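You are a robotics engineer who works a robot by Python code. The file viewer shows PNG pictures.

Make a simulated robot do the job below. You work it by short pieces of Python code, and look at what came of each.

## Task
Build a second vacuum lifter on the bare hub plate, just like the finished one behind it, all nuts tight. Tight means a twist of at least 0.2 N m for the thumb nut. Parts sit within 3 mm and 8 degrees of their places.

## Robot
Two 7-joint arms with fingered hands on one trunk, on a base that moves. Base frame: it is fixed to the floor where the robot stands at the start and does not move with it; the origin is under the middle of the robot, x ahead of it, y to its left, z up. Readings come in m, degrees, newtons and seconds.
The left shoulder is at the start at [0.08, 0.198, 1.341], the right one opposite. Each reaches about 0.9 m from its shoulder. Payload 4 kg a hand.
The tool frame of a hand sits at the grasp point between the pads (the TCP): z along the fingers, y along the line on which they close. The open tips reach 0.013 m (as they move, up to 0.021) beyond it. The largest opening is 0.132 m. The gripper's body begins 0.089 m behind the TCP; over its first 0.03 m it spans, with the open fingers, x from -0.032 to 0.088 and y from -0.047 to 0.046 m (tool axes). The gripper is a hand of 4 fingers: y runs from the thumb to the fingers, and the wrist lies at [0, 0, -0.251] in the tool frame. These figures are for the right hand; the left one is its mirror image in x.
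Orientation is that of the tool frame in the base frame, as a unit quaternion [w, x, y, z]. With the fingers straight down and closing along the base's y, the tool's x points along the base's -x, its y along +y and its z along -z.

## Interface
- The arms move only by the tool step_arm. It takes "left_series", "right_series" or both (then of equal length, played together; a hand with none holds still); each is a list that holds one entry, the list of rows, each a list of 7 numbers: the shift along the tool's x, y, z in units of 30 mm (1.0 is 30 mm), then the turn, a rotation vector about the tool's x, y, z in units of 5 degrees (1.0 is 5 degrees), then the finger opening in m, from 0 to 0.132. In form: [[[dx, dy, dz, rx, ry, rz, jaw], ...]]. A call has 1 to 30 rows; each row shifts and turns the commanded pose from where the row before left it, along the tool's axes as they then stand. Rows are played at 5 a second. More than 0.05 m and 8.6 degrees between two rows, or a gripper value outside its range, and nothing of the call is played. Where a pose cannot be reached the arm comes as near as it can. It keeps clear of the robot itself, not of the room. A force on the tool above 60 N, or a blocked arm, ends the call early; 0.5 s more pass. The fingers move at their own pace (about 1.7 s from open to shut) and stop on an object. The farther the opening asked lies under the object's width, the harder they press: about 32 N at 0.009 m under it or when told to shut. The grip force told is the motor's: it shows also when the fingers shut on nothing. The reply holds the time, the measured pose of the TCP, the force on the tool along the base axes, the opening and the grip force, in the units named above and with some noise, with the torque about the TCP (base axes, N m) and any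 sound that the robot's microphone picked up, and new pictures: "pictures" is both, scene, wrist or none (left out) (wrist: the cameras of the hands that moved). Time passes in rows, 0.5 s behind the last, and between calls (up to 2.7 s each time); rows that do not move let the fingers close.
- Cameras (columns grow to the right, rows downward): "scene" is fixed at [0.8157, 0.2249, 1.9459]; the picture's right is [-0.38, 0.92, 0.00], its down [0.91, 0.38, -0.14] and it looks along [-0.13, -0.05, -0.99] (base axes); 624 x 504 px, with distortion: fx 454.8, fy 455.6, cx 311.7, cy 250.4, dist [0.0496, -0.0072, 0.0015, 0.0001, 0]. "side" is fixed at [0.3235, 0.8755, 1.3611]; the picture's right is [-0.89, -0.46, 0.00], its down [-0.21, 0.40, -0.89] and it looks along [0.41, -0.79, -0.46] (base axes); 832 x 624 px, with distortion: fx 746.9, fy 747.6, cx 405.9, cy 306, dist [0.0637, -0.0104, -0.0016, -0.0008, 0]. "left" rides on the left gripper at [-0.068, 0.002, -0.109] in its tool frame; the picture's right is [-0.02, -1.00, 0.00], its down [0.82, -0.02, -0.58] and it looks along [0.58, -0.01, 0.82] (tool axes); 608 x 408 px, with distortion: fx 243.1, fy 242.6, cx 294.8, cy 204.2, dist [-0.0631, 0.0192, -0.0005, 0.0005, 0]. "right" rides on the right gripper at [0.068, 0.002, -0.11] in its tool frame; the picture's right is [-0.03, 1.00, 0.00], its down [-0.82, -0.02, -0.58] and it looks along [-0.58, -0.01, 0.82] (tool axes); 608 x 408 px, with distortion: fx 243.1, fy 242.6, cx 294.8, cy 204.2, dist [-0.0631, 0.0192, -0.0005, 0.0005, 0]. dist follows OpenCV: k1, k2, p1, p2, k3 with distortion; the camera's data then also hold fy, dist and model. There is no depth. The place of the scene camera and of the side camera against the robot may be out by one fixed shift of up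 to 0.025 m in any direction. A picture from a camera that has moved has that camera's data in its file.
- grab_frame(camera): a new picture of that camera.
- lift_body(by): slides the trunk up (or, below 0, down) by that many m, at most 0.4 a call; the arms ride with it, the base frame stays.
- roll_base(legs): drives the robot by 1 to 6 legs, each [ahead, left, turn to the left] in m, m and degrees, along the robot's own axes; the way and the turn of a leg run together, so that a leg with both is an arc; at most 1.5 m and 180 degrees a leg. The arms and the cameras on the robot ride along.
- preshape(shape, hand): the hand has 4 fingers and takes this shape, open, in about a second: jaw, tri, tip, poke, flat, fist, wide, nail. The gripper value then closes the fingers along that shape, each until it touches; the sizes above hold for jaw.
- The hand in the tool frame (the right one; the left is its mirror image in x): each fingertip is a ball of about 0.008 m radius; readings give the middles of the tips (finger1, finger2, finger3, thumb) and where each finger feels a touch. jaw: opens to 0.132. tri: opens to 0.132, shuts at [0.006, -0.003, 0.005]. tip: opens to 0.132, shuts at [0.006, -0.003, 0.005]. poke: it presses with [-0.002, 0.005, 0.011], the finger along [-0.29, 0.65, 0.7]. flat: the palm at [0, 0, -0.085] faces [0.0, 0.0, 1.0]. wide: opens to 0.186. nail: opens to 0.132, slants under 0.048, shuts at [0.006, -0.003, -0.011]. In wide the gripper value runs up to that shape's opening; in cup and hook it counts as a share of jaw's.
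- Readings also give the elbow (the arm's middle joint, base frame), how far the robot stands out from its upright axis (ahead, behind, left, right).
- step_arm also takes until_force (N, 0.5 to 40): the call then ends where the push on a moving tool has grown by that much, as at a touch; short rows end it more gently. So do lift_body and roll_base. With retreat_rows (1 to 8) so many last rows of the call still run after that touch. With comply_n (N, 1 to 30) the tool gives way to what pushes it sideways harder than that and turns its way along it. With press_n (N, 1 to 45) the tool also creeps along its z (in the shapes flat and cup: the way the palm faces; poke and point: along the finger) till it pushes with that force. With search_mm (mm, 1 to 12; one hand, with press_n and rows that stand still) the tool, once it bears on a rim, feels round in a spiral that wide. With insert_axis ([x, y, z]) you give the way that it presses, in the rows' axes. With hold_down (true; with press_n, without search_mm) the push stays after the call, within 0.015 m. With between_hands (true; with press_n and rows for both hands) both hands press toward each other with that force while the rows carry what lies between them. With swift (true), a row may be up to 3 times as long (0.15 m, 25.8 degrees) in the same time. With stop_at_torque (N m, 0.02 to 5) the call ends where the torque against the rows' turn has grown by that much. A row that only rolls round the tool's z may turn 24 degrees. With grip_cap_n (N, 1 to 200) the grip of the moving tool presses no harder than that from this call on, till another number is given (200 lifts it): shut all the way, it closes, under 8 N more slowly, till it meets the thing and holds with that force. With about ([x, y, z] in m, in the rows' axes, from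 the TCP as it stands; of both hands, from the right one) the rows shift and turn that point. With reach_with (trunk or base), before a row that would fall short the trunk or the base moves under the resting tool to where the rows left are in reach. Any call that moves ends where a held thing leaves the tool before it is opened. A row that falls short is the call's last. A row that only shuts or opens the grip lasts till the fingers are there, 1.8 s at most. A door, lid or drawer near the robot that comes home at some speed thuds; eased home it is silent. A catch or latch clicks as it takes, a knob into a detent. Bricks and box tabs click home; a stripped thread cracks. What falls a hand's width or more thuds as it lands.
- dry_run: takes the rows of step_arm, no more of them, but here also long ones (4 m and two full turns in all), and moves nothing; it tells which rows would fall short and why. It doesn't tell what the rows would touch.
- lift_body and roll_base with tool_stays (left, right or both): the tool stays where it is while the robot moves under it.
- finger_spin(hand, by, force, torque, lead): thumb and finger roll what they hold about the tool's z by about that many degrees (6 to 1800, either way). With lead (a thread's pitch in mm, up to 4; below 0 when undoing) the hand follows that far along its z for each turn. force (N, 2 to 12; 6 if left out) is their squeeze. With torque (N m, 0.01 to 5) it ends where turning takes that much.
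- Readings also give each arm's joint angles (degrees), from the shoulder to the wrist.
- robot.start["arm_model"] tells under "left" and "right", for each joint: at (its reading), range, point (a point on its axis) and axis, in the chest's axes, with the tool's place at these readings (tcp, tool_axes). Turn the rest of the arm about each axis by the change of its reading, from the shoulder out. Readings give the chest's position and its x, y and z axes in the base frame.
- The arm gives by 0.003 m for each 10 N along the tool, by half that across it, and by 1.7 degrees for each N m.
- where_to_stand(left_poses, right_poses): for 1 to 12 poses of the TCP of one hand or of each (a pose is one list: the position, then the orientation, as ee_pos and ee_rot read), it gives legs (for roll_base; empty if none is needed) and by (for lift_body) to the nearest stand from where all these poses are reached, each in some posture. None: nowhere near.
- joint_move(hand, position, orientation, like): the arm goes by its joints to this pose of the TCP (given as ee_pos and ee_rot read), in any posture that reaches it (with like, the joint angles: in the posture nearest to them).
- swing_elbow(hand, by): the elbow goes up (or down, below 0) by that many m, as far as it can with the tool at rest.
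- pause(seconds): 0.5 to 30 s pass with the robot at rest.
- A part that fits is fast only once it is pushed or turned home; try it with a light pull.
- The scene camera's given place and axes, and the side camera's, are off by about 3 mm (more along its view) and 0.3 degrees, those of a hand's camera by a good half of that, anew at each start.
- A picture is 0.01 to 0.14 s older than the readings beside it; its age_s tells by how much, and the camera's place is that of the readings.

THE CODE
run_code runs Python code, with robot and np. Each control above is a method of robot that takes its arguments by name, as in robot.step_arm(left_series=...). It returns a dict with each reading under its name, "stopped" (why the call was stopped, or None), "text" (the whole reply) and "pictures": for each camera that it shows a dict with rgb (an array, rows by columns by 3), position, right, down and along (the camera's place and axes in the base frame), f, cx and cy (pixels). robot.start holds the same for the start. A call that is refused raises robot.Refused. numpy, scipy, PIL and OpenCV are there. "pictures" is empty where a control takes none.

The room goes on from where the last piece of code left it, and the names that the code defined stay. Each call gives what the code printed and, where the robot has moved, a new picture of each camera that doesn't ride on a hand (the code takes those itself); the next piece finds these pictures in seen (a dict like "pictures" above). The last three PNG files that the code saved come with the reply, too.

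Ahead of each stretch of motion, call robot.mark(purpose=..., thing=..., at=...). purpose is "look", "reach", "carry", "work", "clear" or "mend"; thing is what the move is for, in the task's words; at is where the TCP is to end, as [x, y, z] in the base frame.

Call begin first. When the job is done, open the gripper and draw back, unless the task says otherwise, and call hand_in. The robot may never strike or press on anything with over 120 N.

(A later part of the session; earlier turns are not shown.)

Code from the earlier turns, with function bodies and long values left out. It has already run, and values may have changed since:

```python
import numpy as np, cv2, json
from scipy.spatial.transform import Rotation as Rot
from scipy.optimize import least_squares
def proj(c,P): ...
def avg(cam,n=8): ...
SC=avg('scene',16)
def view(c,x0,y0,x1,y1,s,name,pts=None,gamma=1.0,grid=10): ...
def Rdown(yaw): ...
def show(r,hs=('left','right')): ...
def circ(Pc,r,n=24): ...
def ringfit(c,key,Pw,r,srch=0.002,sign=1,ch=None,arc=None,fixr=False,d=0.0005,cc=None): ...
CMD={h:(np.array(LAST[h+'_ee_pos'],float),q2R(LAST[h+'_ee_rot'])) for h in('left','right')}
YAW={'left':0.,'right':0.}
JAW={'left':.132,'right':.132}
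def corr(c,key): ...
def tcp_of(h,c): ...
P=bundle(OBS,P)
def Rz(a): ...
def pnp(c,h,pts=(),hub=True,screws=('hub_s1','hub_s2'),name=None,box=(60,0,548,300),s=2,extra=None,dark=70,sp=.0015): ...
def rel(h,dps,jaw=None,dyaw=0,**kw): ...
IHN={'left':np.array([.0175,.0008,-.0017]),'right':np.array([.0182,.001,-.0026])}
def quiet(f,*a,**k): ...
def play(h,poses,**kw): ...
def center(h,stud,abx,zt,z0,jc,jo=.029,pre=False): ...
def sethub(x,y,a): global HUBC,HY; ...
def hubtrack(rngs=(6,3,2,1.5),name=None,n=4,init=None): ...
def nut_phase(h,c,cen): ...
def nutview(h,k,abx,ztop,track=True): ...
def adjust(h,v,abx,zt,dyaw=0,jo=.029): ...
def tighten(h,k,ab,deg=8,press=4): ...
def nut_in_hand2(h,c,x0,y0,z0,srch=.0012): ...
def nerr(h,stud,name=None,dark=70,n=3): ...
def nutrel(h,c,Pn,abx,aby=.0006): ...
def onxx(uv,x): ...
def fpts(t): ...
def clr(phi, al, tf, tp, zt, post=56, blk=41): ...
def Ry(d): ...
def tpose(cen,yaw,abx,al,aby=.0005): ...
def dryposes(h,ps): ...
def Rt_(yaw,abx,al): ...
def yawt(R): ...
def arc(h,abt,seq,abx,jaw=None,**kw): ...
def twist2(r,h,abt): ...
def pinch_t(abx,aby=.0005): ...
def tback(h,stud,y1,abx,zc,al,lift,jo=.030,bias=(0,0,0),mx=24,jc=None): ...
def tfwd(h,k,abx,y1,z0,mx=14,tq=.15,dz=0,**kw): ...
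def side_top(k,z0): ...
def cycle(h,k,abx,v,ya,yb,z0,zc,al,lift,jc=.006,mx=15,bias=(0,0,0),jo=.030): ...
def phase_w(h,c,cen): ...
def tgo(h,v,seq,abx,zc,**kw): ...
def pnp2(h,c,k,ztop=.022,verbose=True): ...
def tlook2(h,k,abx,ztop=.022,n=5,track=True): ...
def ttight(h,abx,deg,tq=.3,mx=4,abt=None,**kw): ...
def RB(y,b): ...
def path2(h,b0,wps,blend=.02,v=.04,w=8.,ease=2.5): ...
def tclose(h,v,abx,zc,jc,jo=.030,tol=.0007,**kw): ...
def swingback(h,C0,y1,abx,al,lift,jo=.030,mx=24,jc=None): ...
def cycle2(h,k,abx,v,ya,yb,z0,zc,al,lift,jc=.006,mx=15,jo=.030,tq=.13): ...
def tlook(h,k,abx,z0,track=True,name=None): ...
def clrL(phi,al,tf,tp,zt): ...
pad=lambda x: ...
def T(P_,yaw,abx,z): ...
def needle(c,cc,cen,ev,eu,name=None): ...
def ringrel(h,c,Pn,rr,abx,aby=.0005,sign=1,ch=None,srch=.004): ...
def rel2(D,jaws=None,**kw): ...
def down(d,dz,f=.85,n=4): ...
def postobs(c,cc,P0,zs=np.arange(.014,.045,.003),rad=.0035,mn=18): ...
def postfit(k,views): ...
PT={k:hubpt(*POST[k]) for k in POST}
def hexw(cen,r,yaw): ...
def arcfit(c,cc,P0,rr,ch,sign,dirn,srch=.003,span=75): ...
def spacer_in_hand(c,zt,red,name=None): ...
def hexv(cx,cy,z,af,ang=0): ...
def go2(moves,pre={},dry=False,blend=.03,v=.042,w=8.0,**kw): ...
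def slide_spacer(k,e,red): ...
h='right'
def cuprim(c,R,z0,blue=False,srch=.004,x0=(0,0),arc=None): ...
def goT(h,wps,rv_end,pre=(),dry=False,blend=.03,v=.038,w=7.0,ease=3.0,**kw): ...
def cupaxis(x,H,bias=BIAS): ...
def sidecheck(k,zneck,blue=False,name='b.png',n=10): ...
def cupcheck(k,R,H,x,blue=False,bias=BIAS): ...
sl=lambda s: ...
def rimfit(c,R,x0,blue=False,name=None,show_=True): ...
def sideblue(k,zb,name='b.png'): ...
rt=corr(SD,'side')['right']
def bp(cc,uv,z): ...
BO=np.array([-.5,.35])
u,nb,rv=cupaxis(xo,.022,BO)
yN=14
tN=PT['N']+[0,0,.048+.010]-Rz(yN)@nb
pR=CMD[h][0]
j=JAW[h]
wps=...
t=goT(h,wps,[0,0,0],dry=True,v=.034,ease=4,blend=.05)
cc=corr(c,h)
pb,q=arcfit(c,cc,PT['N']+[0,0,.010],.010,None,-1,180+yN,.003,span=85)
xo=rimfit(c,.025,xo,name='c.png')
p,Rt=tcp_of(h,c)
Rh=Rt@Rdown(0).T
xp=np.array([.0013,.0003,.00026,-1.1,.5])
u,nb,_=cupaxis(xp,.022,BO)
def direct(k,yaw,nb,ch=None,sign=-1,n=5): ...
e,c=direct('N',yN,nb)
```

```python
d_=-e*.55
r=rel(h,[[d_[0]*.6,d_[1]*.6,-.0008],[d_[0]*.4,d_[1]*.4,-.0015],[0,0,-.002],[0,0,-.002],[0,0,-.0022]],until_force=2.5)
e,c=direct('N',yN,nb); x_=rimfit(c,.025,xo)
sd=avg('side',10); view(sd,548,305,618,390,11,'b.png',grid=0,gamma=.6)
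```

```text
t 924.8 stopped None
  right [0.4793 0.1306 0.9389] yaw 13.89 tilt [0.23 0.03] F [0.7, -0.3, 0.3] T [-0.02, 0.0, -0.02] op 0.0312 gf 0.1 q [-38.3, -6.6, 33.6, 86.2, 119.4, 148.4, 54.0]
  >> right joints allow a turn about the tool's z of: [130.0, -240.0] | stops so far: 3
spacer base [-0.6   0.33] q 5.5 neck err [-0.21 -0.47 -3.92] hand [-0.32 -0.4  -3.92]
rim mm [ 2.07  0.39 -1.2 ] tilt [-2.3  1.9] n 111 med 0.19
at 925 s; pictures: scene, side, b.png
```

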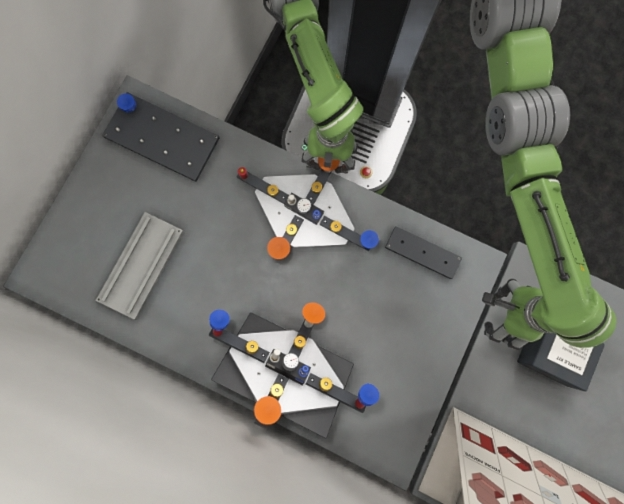

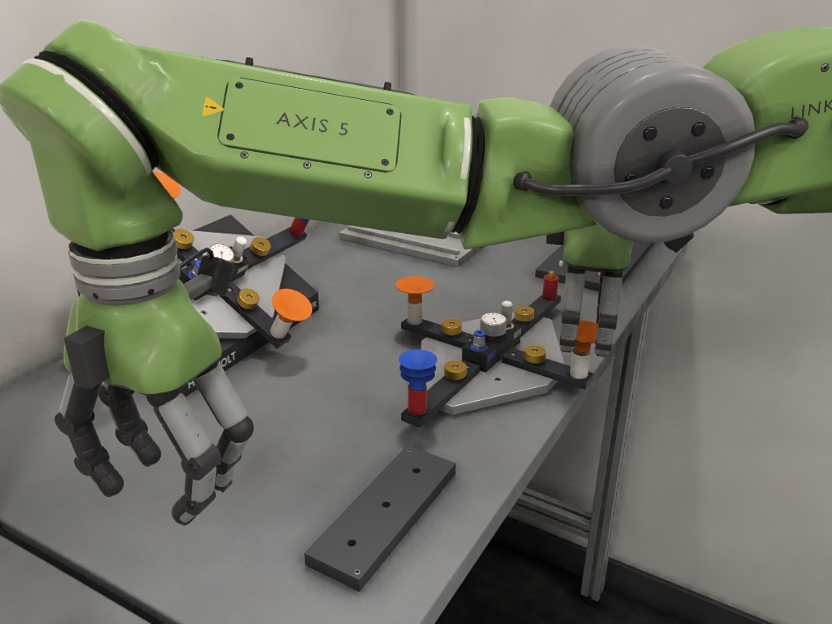

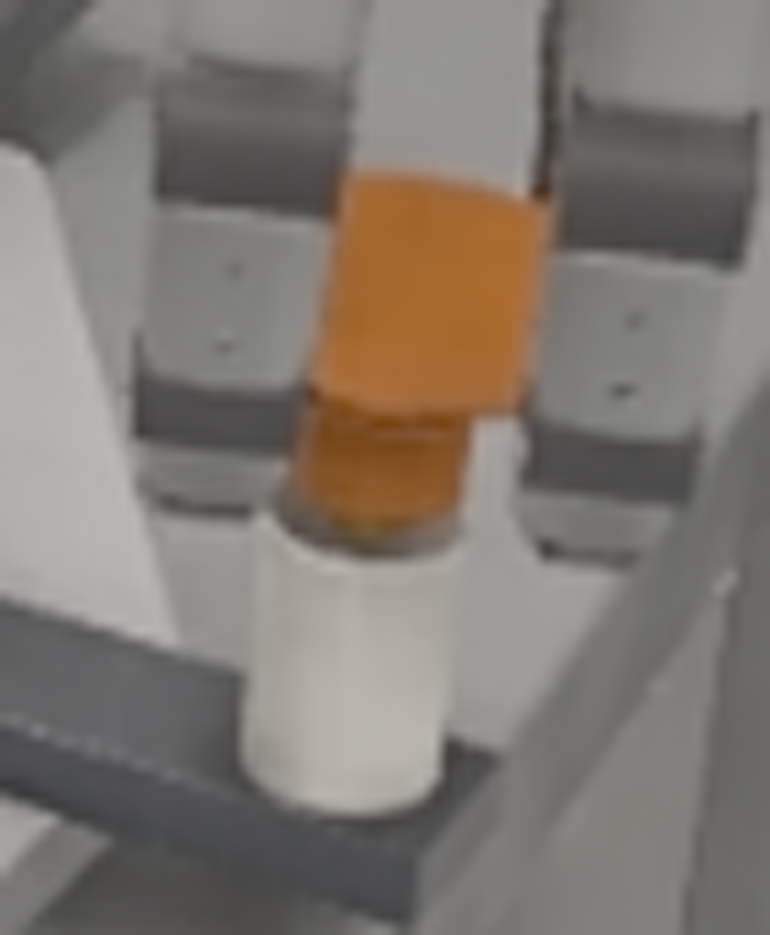

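```python
robot.mark(purpose='clear',thing='second orange cup',at=[0.499,0.135,0.957])
p,Rt=tcp_of(h,c); off=CMD[h][0]-p; p0,R0=CMD[h]; y=YAW[h]; j=JAW[h]; top=PT['N'][2]+.062
post=PT['N']+[-.0006,.0003,0]
cen=np.r_[post[:2],p[2]-.0048]+off; over=np.r_[post[:2],top+.0205]+off+Rz(y)@np.array([.018,0,0])
poses=[(p0+[0,0,-.0022],R0,j),(p0+[0,0,-.0045],R0,j),((p0+cen)/2*[1,1,0]+[0,0,cen[2]],R0,.050),(cen,R0,.050),(cen+[0,0,.002],R0,.050),(np.r_[cen[:2],top+.007+off[2]],R0,.050),(np.r_[cen[:2]*.88+over[:2]*.12,over[2]],R0,.050),(np.r_[cen[:2]*.45+over[:2]*.55,over[2]+.001],R0,.012),(np.r_[cen[:2]*.1+over[:2]*.9,over[2]+.0005],R0,.012),(over,R0,.012)]
r=play(h,poses); show(r,[h])
c=avg(h,5); quiet(pnp,c,h); p,Rt=tcp_of(h,c); Pc,r_,q=ringfit(c,h,np.r_[post[:2],top],.025,.003,sign=-1,ch=(1,0,-1)); print(p,np.round((Pc-post)*1000,2),r_,q,'pair',np.round((p+Rt@Rdown(0).T@np.array([-.018,0,0])-post)*1000,1))
view(c,200,40,400,240,4,'a.png',grid=0,gamma=.7)
sd=avg('side',10); view(sd,548,305,618,390,11,'b.png',grid=0,gamma=.6)
```

```text
t 927.2 stopped None
  right [0.4995 0.1374 0.9546] yaw 13.89 tilt [0.34 0.04] F [-0.2, 0.2, 0.2] T [0.03, -0.03, -0.02] op 0.0159 gf 4.6 q [-37.2, -3.5, 35.9, 82.0, 117.0, 151.3, 50.4]
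  >> right joints allow a turn about the tool's z of: [130.0, -240.0] | stops so far: 3
[0.4995 0.1359 0.9569] [ 0.15 -1.29 62.  ] 0.024848540142642903 3.894489288330078 pair [ 1.  -0.2 82.6]
at 927 s; pictures: scene, side, a.png, b.png
```

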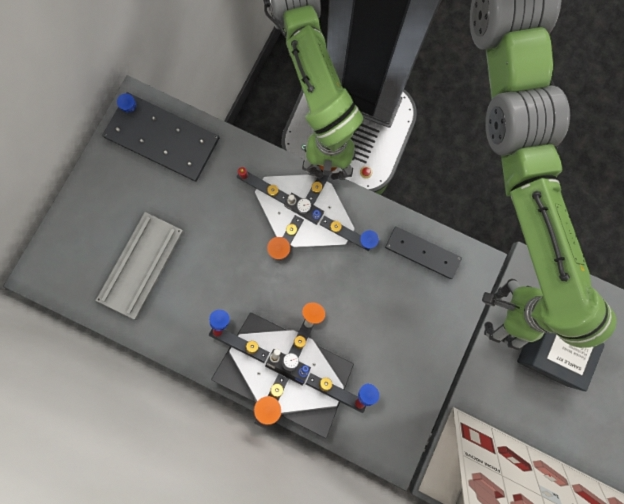

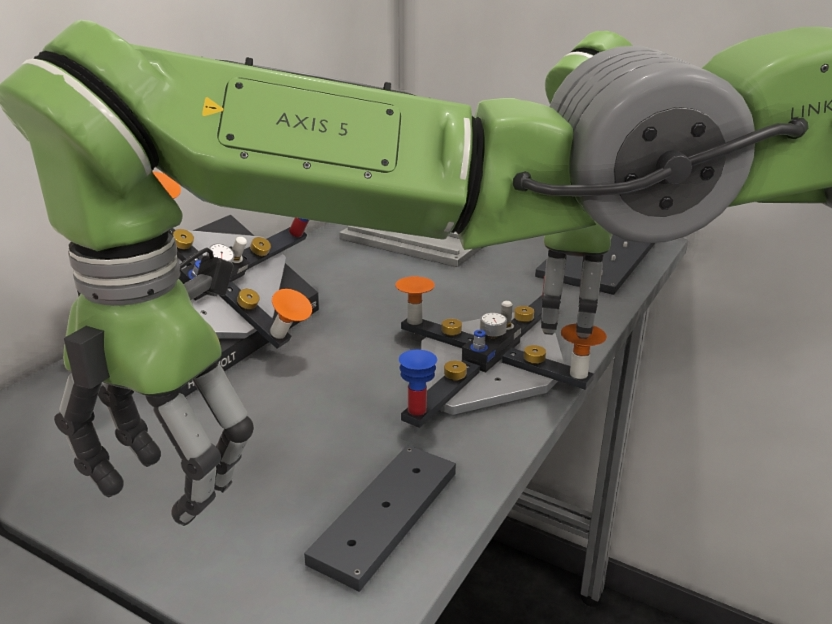

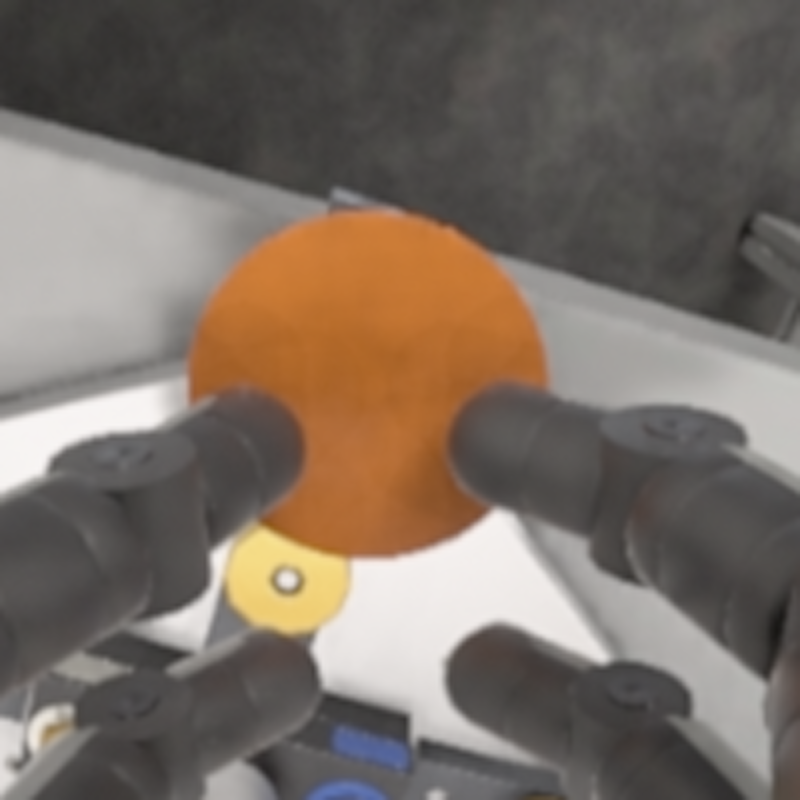

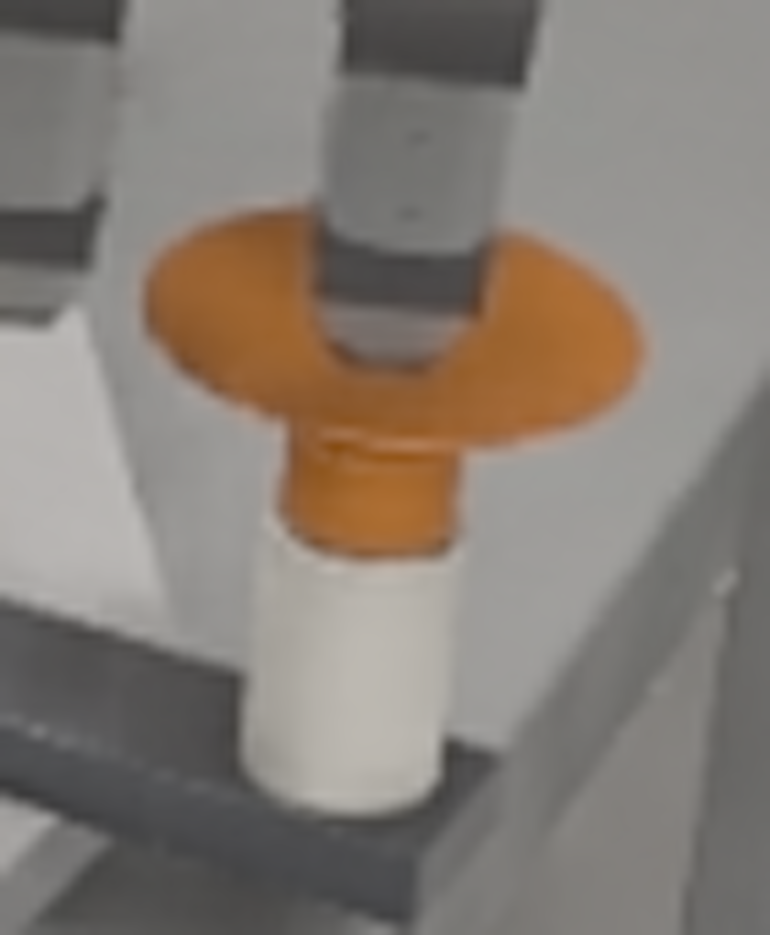

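```python
robot.mark(purpose='work',thing='second orange cup, pressed home',at=[0.499,0.136,0.950])
r=rel(h,[[-.0004,-.0003,-.0012],[0,0,-.0018],[0,0,-.002],[0,0,-.002],[0,0,-.002],[0,0,-.002],[0,0,-.002]],until_force=6)
print(r['right_fingertips'])
c=avg(h,4); quiet(pnp,c,h); p,Rt=tcp_of(h,c); print(p)
sd=avg('side',10); view(sd,548,305,618,390,11,'b.png',grid=0,gamma=.6)
```

```text
t 928.8 stopped stopped in row 5 (right hand): the force on the tool changed by as much as was asked; the commanded pose now lies on the row's line, as far along as the tool got
  right [0.4981 0.1371 0.9516] yaw 13.89 tilt [0.23 0.03] F [0.0, -0.4, 0.6] T [0.02, 0.03, 0.03] op 0.0125 gf 0.2 q [-37.2, -3.3, 34.9, 82.4, 117.8, 150.4, 51.2]
  >> right_touch: [[0.0199, 0.0118, 0.0141], -, -, -] | right joints allow a turn about the tool's z of: [130.0, -240.0] | heard: snap | stops so far: 3 | stopped in row 5 (right hand): the force on the tool changed by as much as was asked; the commanded pose now lies on the row's line, as far along as the tool got
[[0.0187, 0.0141, 0.0045], [-0.0181, 0.014, 0.0047], [-0.0179, -0.0118, 0.0054], [0.0181, -0.0144, 0.0049]]
[0.4996 0.1361 0.9518]
at 929 s; pictures: scene, side, b.png
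```

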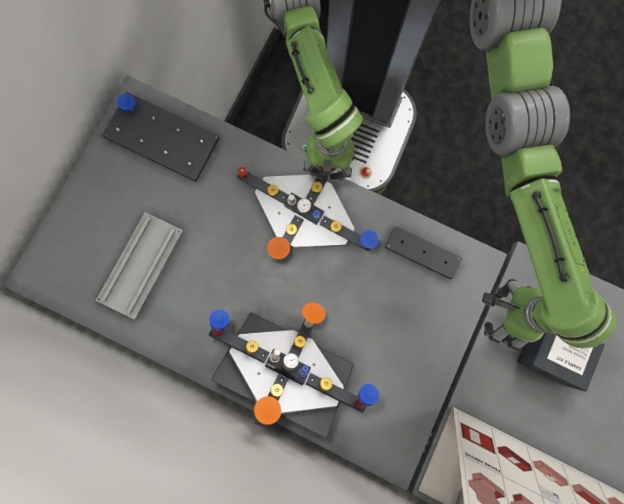

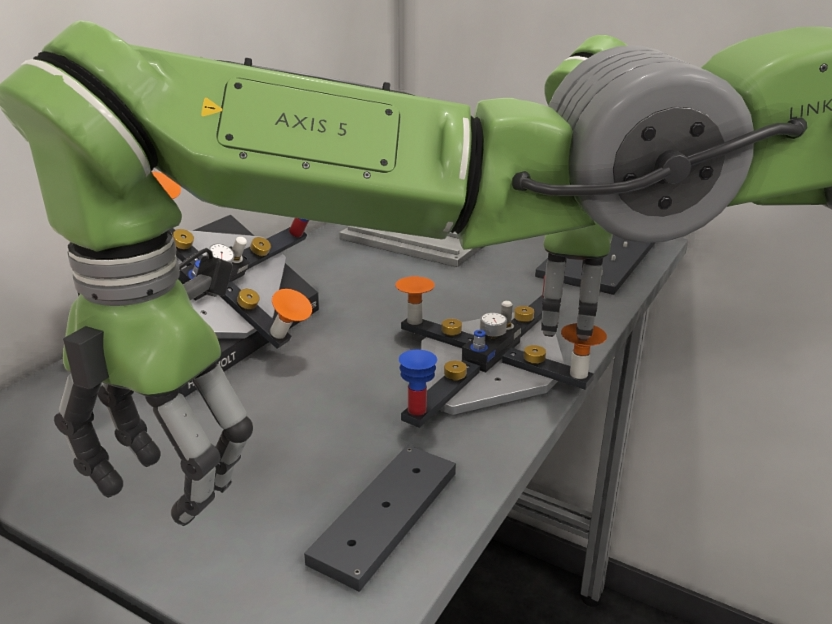

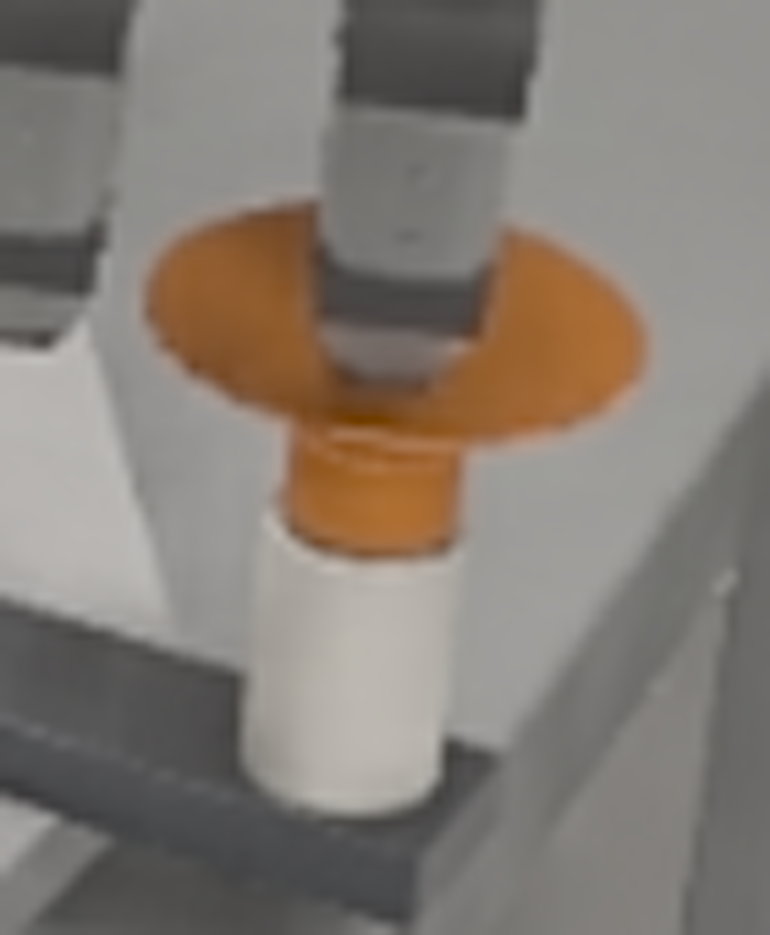

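```python
ccs=corr(SC,'scene')
def bps(uv,z):
    f=lambda x:proj(ccs,[x[0],x[1],z])[0]-np.array(uv,float); return np.round(least_squares(f,[.6,0]).x,3)
print('wrist edge at w2 hover (TCP y -0.350):',[bps((26,55),z) for z in (1.17,1.2,1.25)])
print('wrist edge at o2 hover (TCP y -0.295):',[bps((67,48),z) for z in (1.17,1.2,1.25)])
print('table corner',bps((127,77),.862),bps((5,288),.862))
yb=24; pR=CMD[h][0]; t2=T(P['b2']+[0,.0015,0],yb,-.0183,.928)[0]+[.0015,0,0]; print(t2)
wps=[(np.r_[pR[:2]+[.004,-.012],.966],YAW[h],.014),(np.array([.55,-.10,.958]),19,.04),(np.r_[t2[:2]+[.003,.025],.947],yb,.050),(t2,yb,.050)]
t=goT(h,wps,[0,0,0],pre=[.003],dry=True,v=.042,blend=.02)
```

```text
wrist edge at w2 hover (TCP y -0.350): [array([ 0.588, -0.405]), array([ 0.597, -0.38 ]), array([ 0.612, -0.339])]
wrist edge at o2 hover (TCP y -0.295): [array([ 0.549, -0.347]), array([ 0.559, -0.325]), array([ 0.576, -0.287])]
table corner [ 0.452 -0.414] [ 1.024 -0.444]
[ 0.5413 -0.3565  0.928 ]
17 rows: every row is in reach
at 929 s; pictures: scene, side
```

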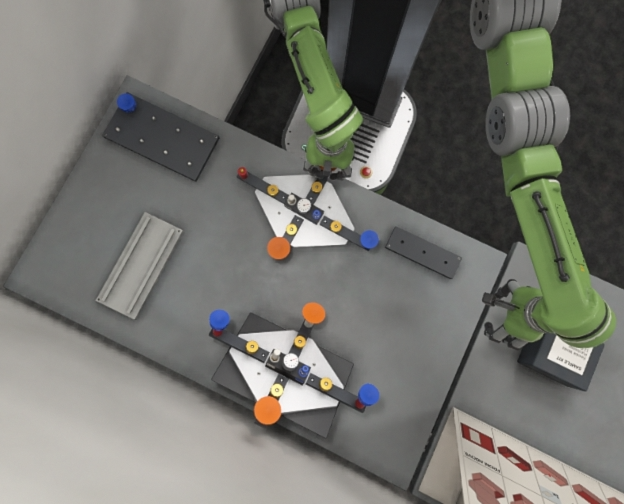

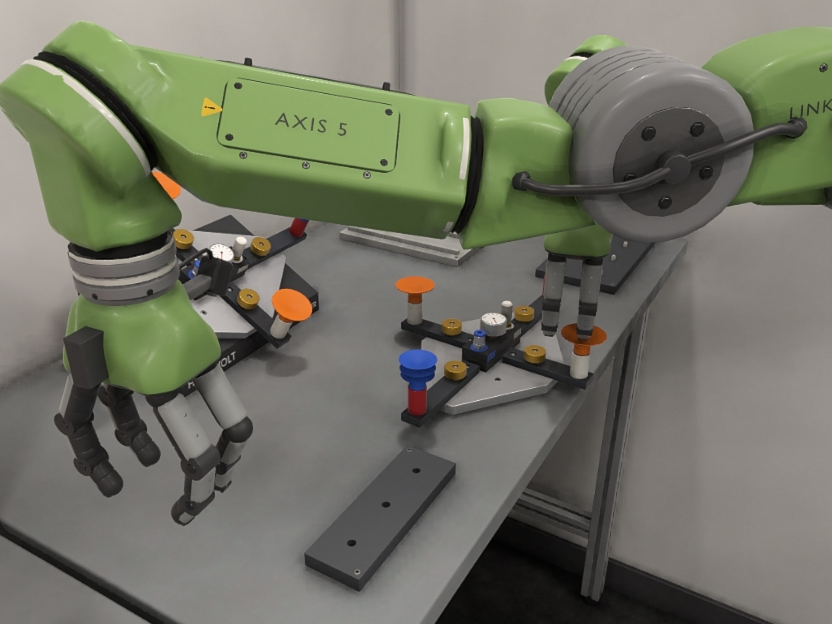

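```python
sc=avg('scene',5); view(sc,200,0,320,140,6,'a.png',gamma=.6)
for uv in ((236,125),(255,95),(232,112),(250,83)): print(uv,bps(uv,0.0),bps(uv,.08))
```

```text
(236, 125) [ 0.174 -0.396] [ 0.201 -0.371]
(255, 95) [ 0.014 -0.374] [ 0.047 -0.349]
(232, 112) [ 0.126 -0.437] [ 0.155 -0.409]
(250, 83) [-0.03  -0.417] [ 0.005 -0.391]
at 929 s; pictures: a.png
```

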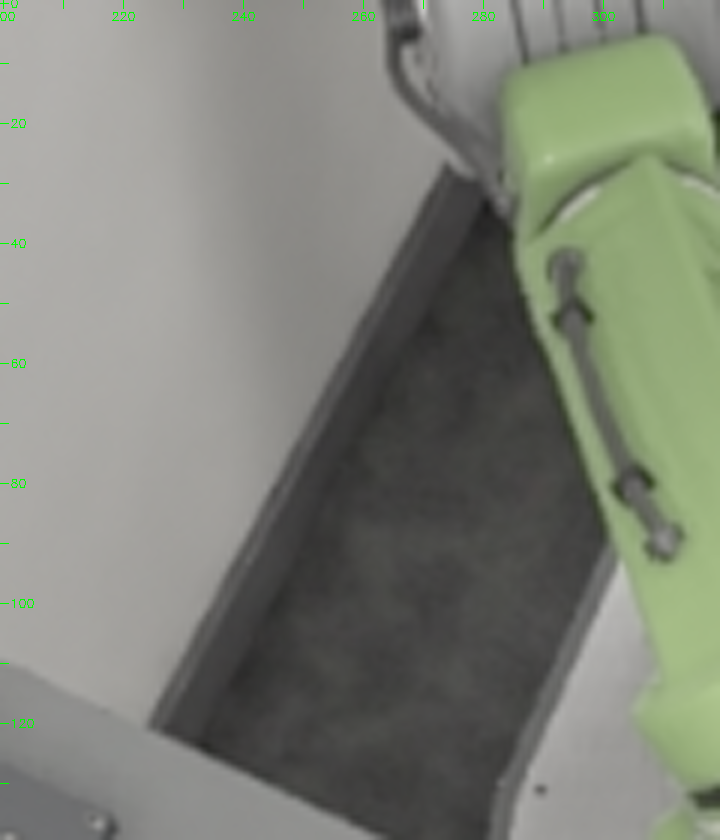

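```python
A_=bps((233,121),0.); B_=bps((280,36),0.); yw=A_[1]+(A_[1]-B_[1])/(A_[0]-B_[0])*(.55-A_[0]); print(A_,B_,'skirting face at x=.55:',yw)
for z in (.06,.08,.1):
    A2=bps((224.3,120),z); B2=bps((273.7,27),z); print(z,'wall',A2[1]+(A2[1]-B2[1])/(A2[0]-B2[0])*(.55-A2[0]))
yb=32; t2=T(P['b2']+[0,.0015,0],yb,-.0183,.928)[0]+[.0015,0,0]
wps=[(np.r_[pR[:2]+[.004,-.012],.966],YAW[h],.014),(np.array([.55,-.10,.958]),22,.04),(np.r_[t2[:2]+[.003,.025],.947],yb,.048),(t2,yb,.048)]
if yw<-.432:
    robot.mark(purpose='reach',thing='second blue cup',at=[float(t2[0]),float(t2[1]),0.891])
    t=goT(h,wps,[0,0,0],pre=[.003],dry=True,v=.042,blend=.02)
    if 'every row is in reach' in t:
        r=goT(h,wps,[0,0,0],pre=[.003],v=.042,blend=.02)
        c=avg(h,6); xb=rimfit(c,.020,[-.0183,0,-.022],blue=True)
        view(c,0,0,608,408,1.6,'c.png',grid=0,gamma=.7)
```

```text
[ 0.162 -0.416] [-0.288 -0.381] skirting face at x=.55: -0.44617777777777773
0.06 wall -0.4530886075949367
0.08 wall -0.44585106382978723
0.1 wall -0.4380172413793103
17 rows: every row is in reach
t 932.6 stopped None
  right [ 0.5395 -0.3548  0.9273] yaw 31.80 tilt [0.22 0.06] F [0.1, -0.6, -0.5] T [-0.02, -0.01, -0.01] op 0.0474 gf 0.0 q [34.3, -0.6, 40.7, 64.5, 132.1, 131.8, -24.2]
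  >> right joints allow a turn about the tool's z of: [200.0, -160.0] | stops so far: 3
rim mm [-20.44   1.69 -21.05] tilt [-1.4  0.5] n 88 med 0.08
at 933 s; pictures: scene, side, c.png
```

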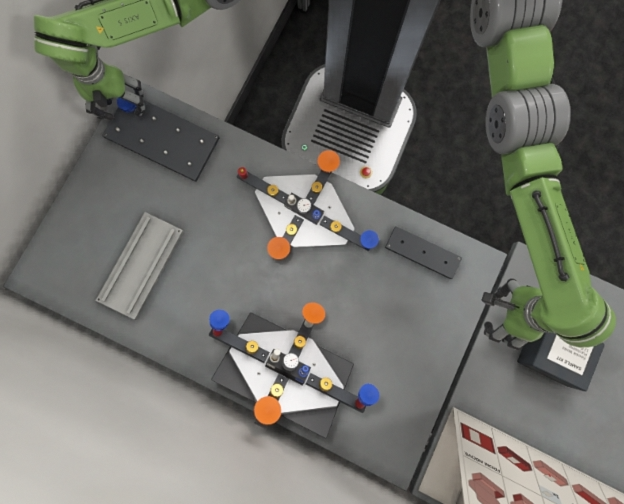

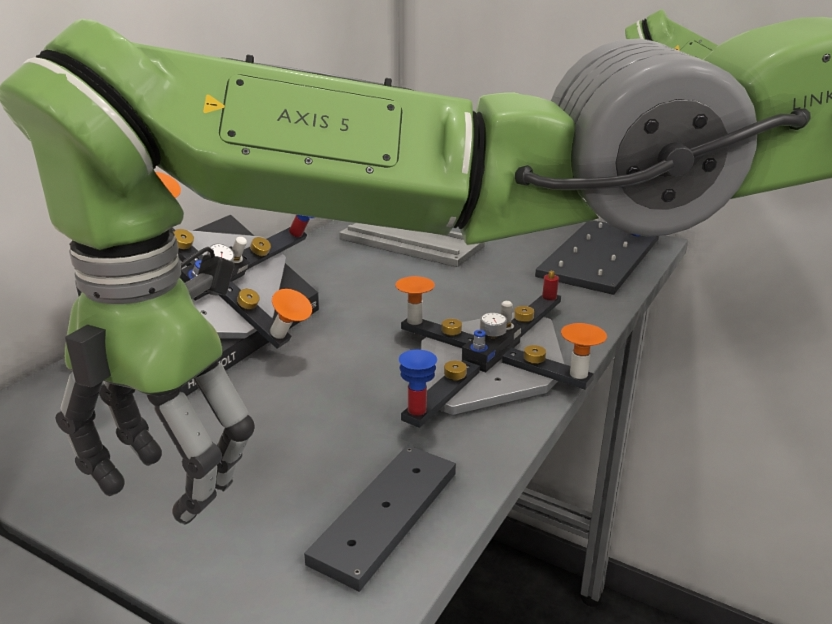

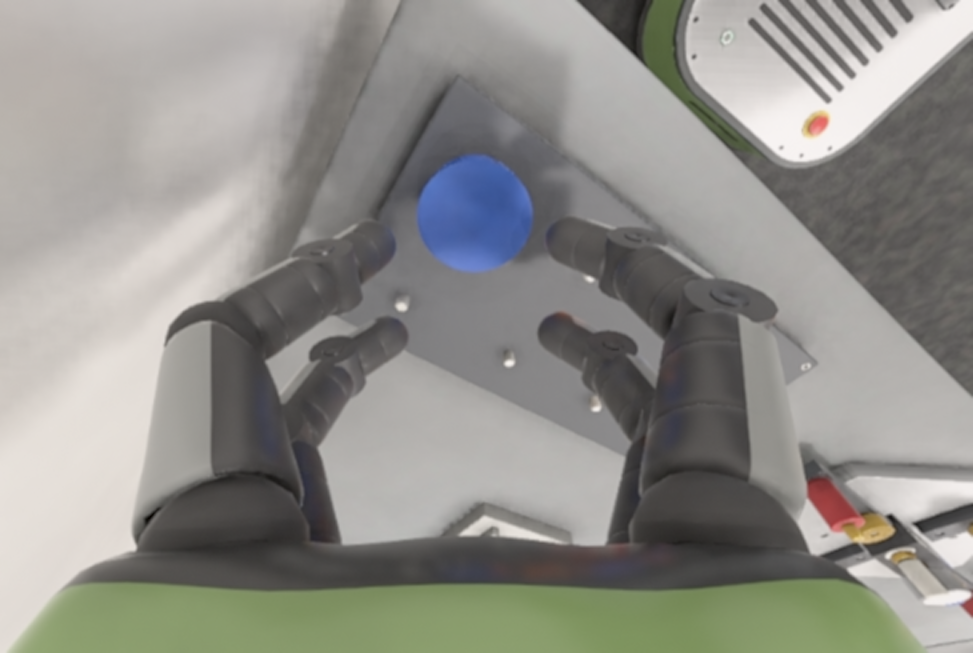

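```python
dd=Rz(YAW[h])@(xb[:3]-[-.0183,.0004,0]); print(dd)
r=rel(h,down(dd,xb[2]-.0145,f=.8,n=5),until_force=3)
c=avg('right',6); xb=rimfit(c,.020,[-.018,.0006,.015],blue=True,name='c.png')
```

```text
[-0.0025 -0.     -0.021 ]
t 934.4 stopped None
  right [ 0.5382 -0.3555  0.8915] yaw 31.80 tilt [ 0.25 -0.05] F [-0.6, 0.7, 0.1] T [0.0, 0.01, -0.02] op 0.0474 gf 0.0 q [34.6, 0.8, 35.1, 64.1, 136.9, 124.0, -19.5]
  >> right joints allow a turn about the tool's z of: [190.0, -160.0] | stops so far: 3
rim mm [-17.39   1.11  13.9 ] tilt [ 0.9 -0.2] n 88 med 0.09
at 934 s; pictures: scene, side, c.png
```

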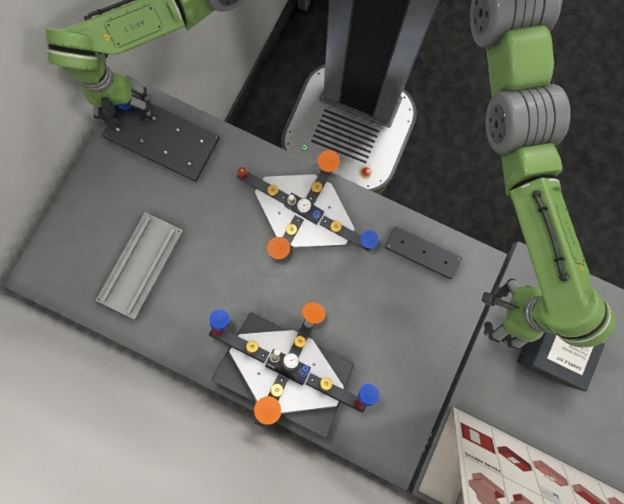

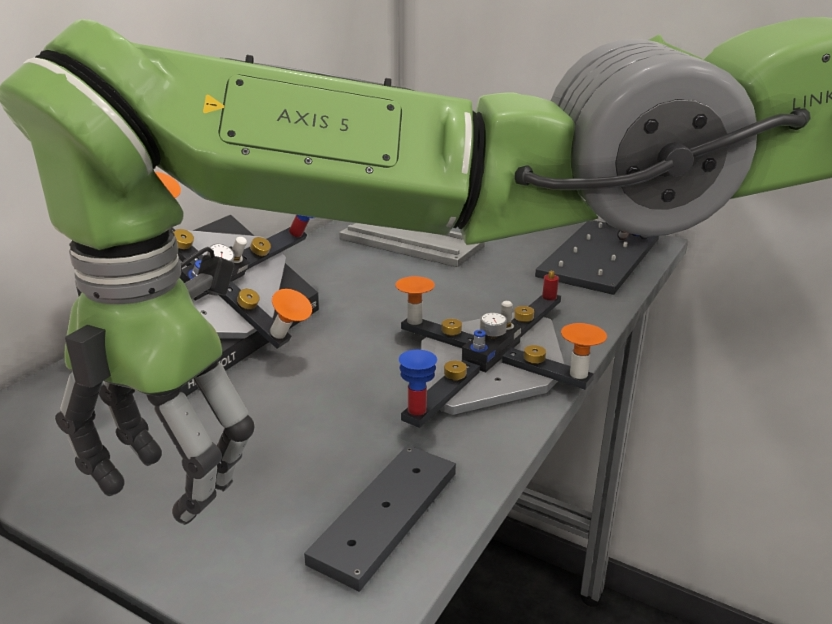

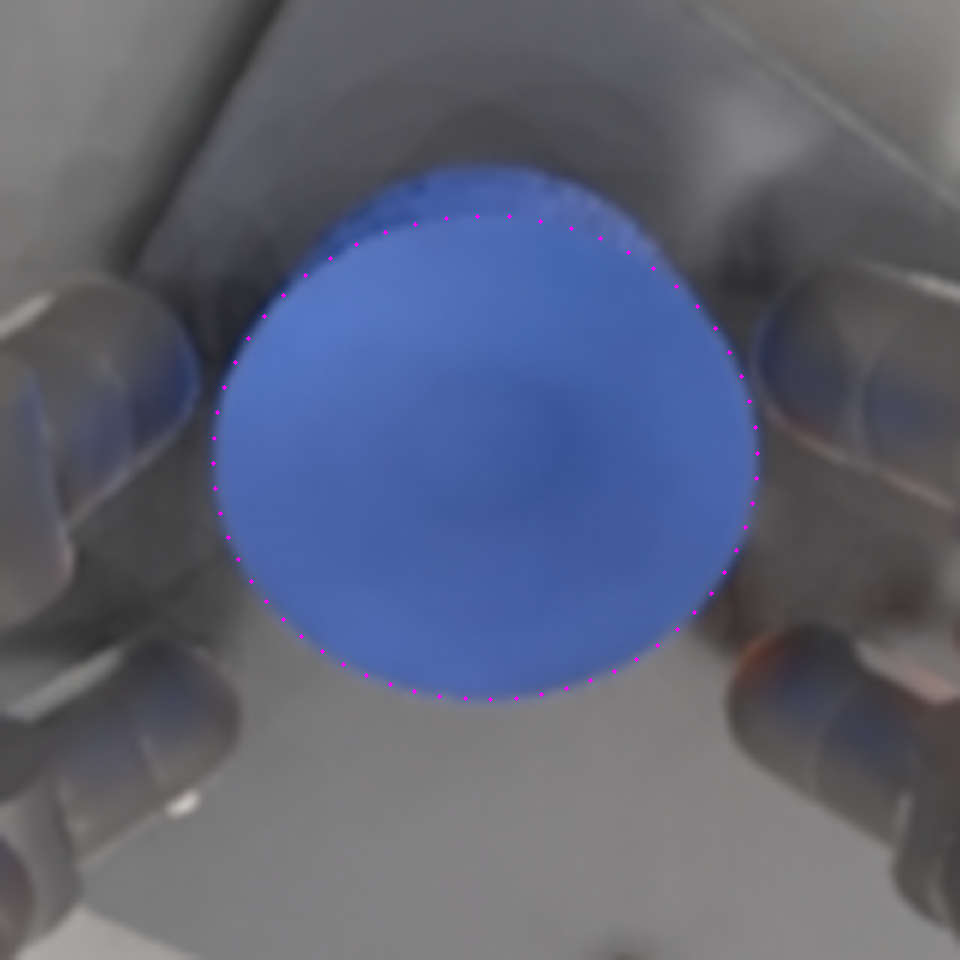

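```python
xb_up2=xb.copy(); dd=Rz(YAW[h])@(xb[:3]-[-.0183,.0004,0])
r=rel(h,[[dd[0]*.55,dd[1]*.55,-.0004],[0,0,0],[0,0,0],[0,0,0],[0,0,0],[0,0,0]],jaw=[.030,.030,0,0,0,0])
print(r['right_fingertips'])
c=avg('right',6); xb=rimfit(c,.020,[-.018,.001,.019],blue=True,name='c.png')
```

```text
t 937.1 stopped None
  right [ 0.5391 -0.3551  0.8906] yaw 31.80 tilt [ 0.36 -0.02] F [-0.3, -0.3, 0.8] T [0.01, 0.0, 0.03] op 0.0108 gf 12.6 q [34.5, 0.7, 35.0, 64.2, 137.0, 123.9, -19.3]
  >> left_mean force: [-0.11, 0.14, 0.0] | right_mean force: [-0.09, -0.03, 0.07] | right_touch: [[0.0192, 0.0117, 0.0016], -, -, [0.018, -0.0134, -0.0031]] | right joints allow a turn about the tool's z of: [190.0, -160.0] | stops so far: 3
[[0.0185, 0.0167, 0.0053], [-0.0177, 0.0054, 0.0069], [-0.0184, -0.0077, 0.0052], [0.0187, -0.0173, 0.0054]]
rim mm [-18.22   0.95  16.24] tilt [-0.1  3.6] n 88 med 0.09
at 937 s; pictures: scene, side, c.png
```

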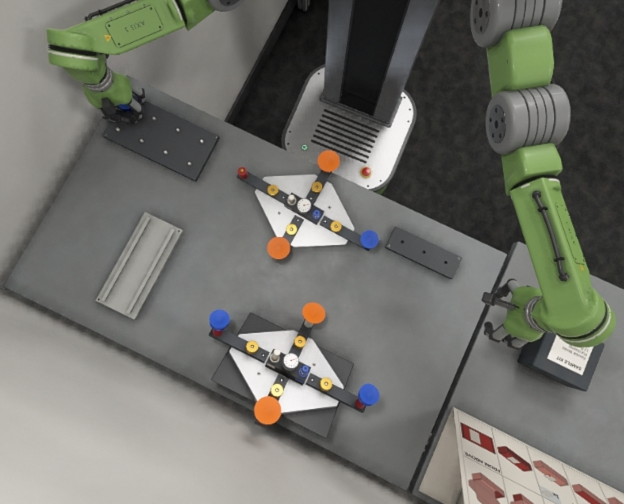

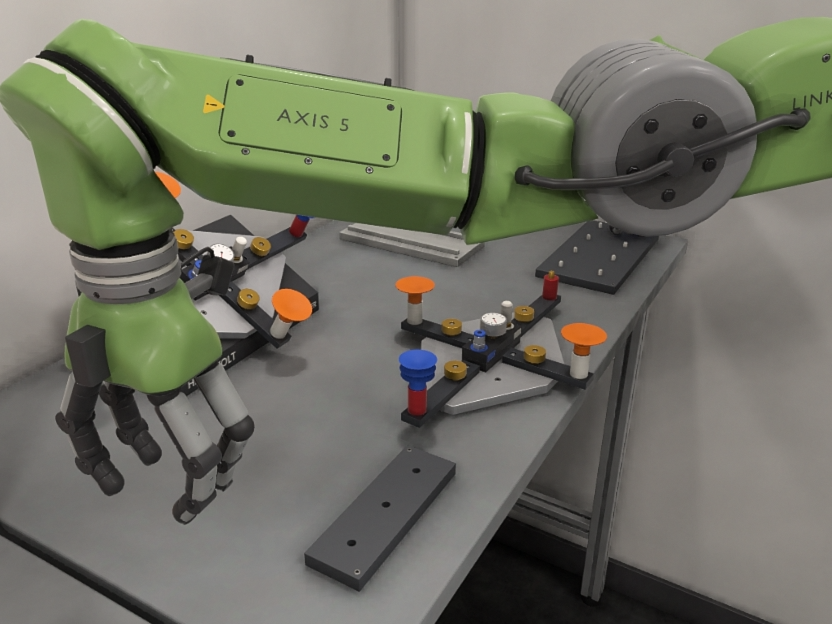

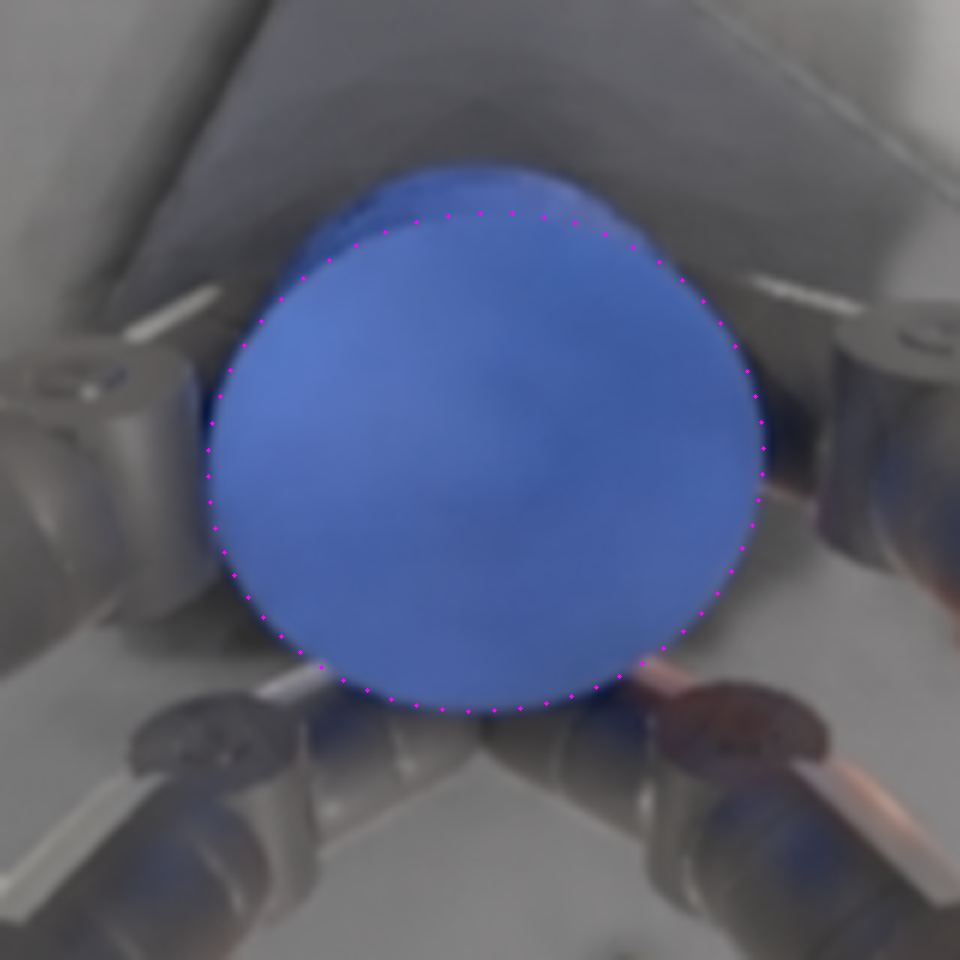

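```python
robot.mark(purpose='carry',thing='second blue cup onto the right post',at=[0.590,-0.041,0.930])
BB2=np.array([.7,0.]); u,nb,rv=cupaxis(xb,.032,BB2); print(u,nb,np.degrees(rv)); xb_pick=xb.copy()
yR=16; Rh=Rz(yR)@Rot.from_rotvec(rv).as_matrix()
tR=PT['R']+[0,0,.048+.011]-Rh@nb; print(tR)
pR=CMD[h][0]; j=JAW[h]
wps=[(np.array([pR[0]+.003,pR[1]+.01,.935]),31,j),(np.r_[tR[:2]+[-.003,-.03],.958],yR,j),(tR,yR,j)]
t=goT(h,wps,rv,pre=[.002,.005,.006],dry=True,v=.04)
if 'every row is in reach' in t:
    r=goT(h,wps,rv,pre=[.002,.005,.006],v=.04); print(r['right_fingertips'])
    c=avg(h,6); xb=rimfit(c,.020,xb,blue=True,name='c.png'); u,nb,_=cupaxis(xb,.032,BB2); IHN[h]=nb
    e,c=nerr(h,PT['R']+[0,0,.048],n=5); print('across',e@rt*1000); sideblue('R',PT['R'][2]+.048+e[2])
    view(c,150,20,450,300,3,'a.png',pts=proj(corr(c,'right'),circ(PT['R']+[0,0,.010],.01)),grid=0,gamma=.7)
```

```text
[-0.0133  0.0628  0.9979] [-0.0178 -0.0011 -0.0157] [ 3.6023  0.7625 -0.    ]
[ 0.5898 -0.0406  0.9488]
15 rows: every row is in reach
t 940.6 stopped None
  right [ 0.5902 -0.0414  0.9468] yaw 16.19 tilt [-1.63  3.35] F [-0.2, -0.3, 0.1] T [0.0, -0.02, 0.02] op 0.01 gf 12.4 q [-6.9, -1.1, 36.4, 75.3, 125.7, 145.4, 24.0]
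  >> right_touch: [[0.0188, 0.01, 0.0023], -, -, [0.0183, -0.0095, 0.001]] | right joints allow a turn about the tool's z of: [160.0, -210.0] | stops so far: 3
[[0.0176, 0.0142, 0.0037], [-0.0175, 0.0041, 0.0049], [-0.0177, -0.006, 0.0047], [0.0185, -0.0145, 0.0036]]
rim mm [-18.85   1.98  19.64] tilt [-3.1  3.8] n 98 med 0.10
tcp [ 0.5894 -0.0428  0.9478] yaw 16.2 err mm [ 0.47 -1.28 13.47]
across 0.21878077704344603
{'spacer': [0.38, 19.45], 'ridge': [1.95, 35.4], 'lip': [2.28, 39.65]} -> neck 1.41
at 941 s; pictures: scene, side, c.png, b.png, a.png
```

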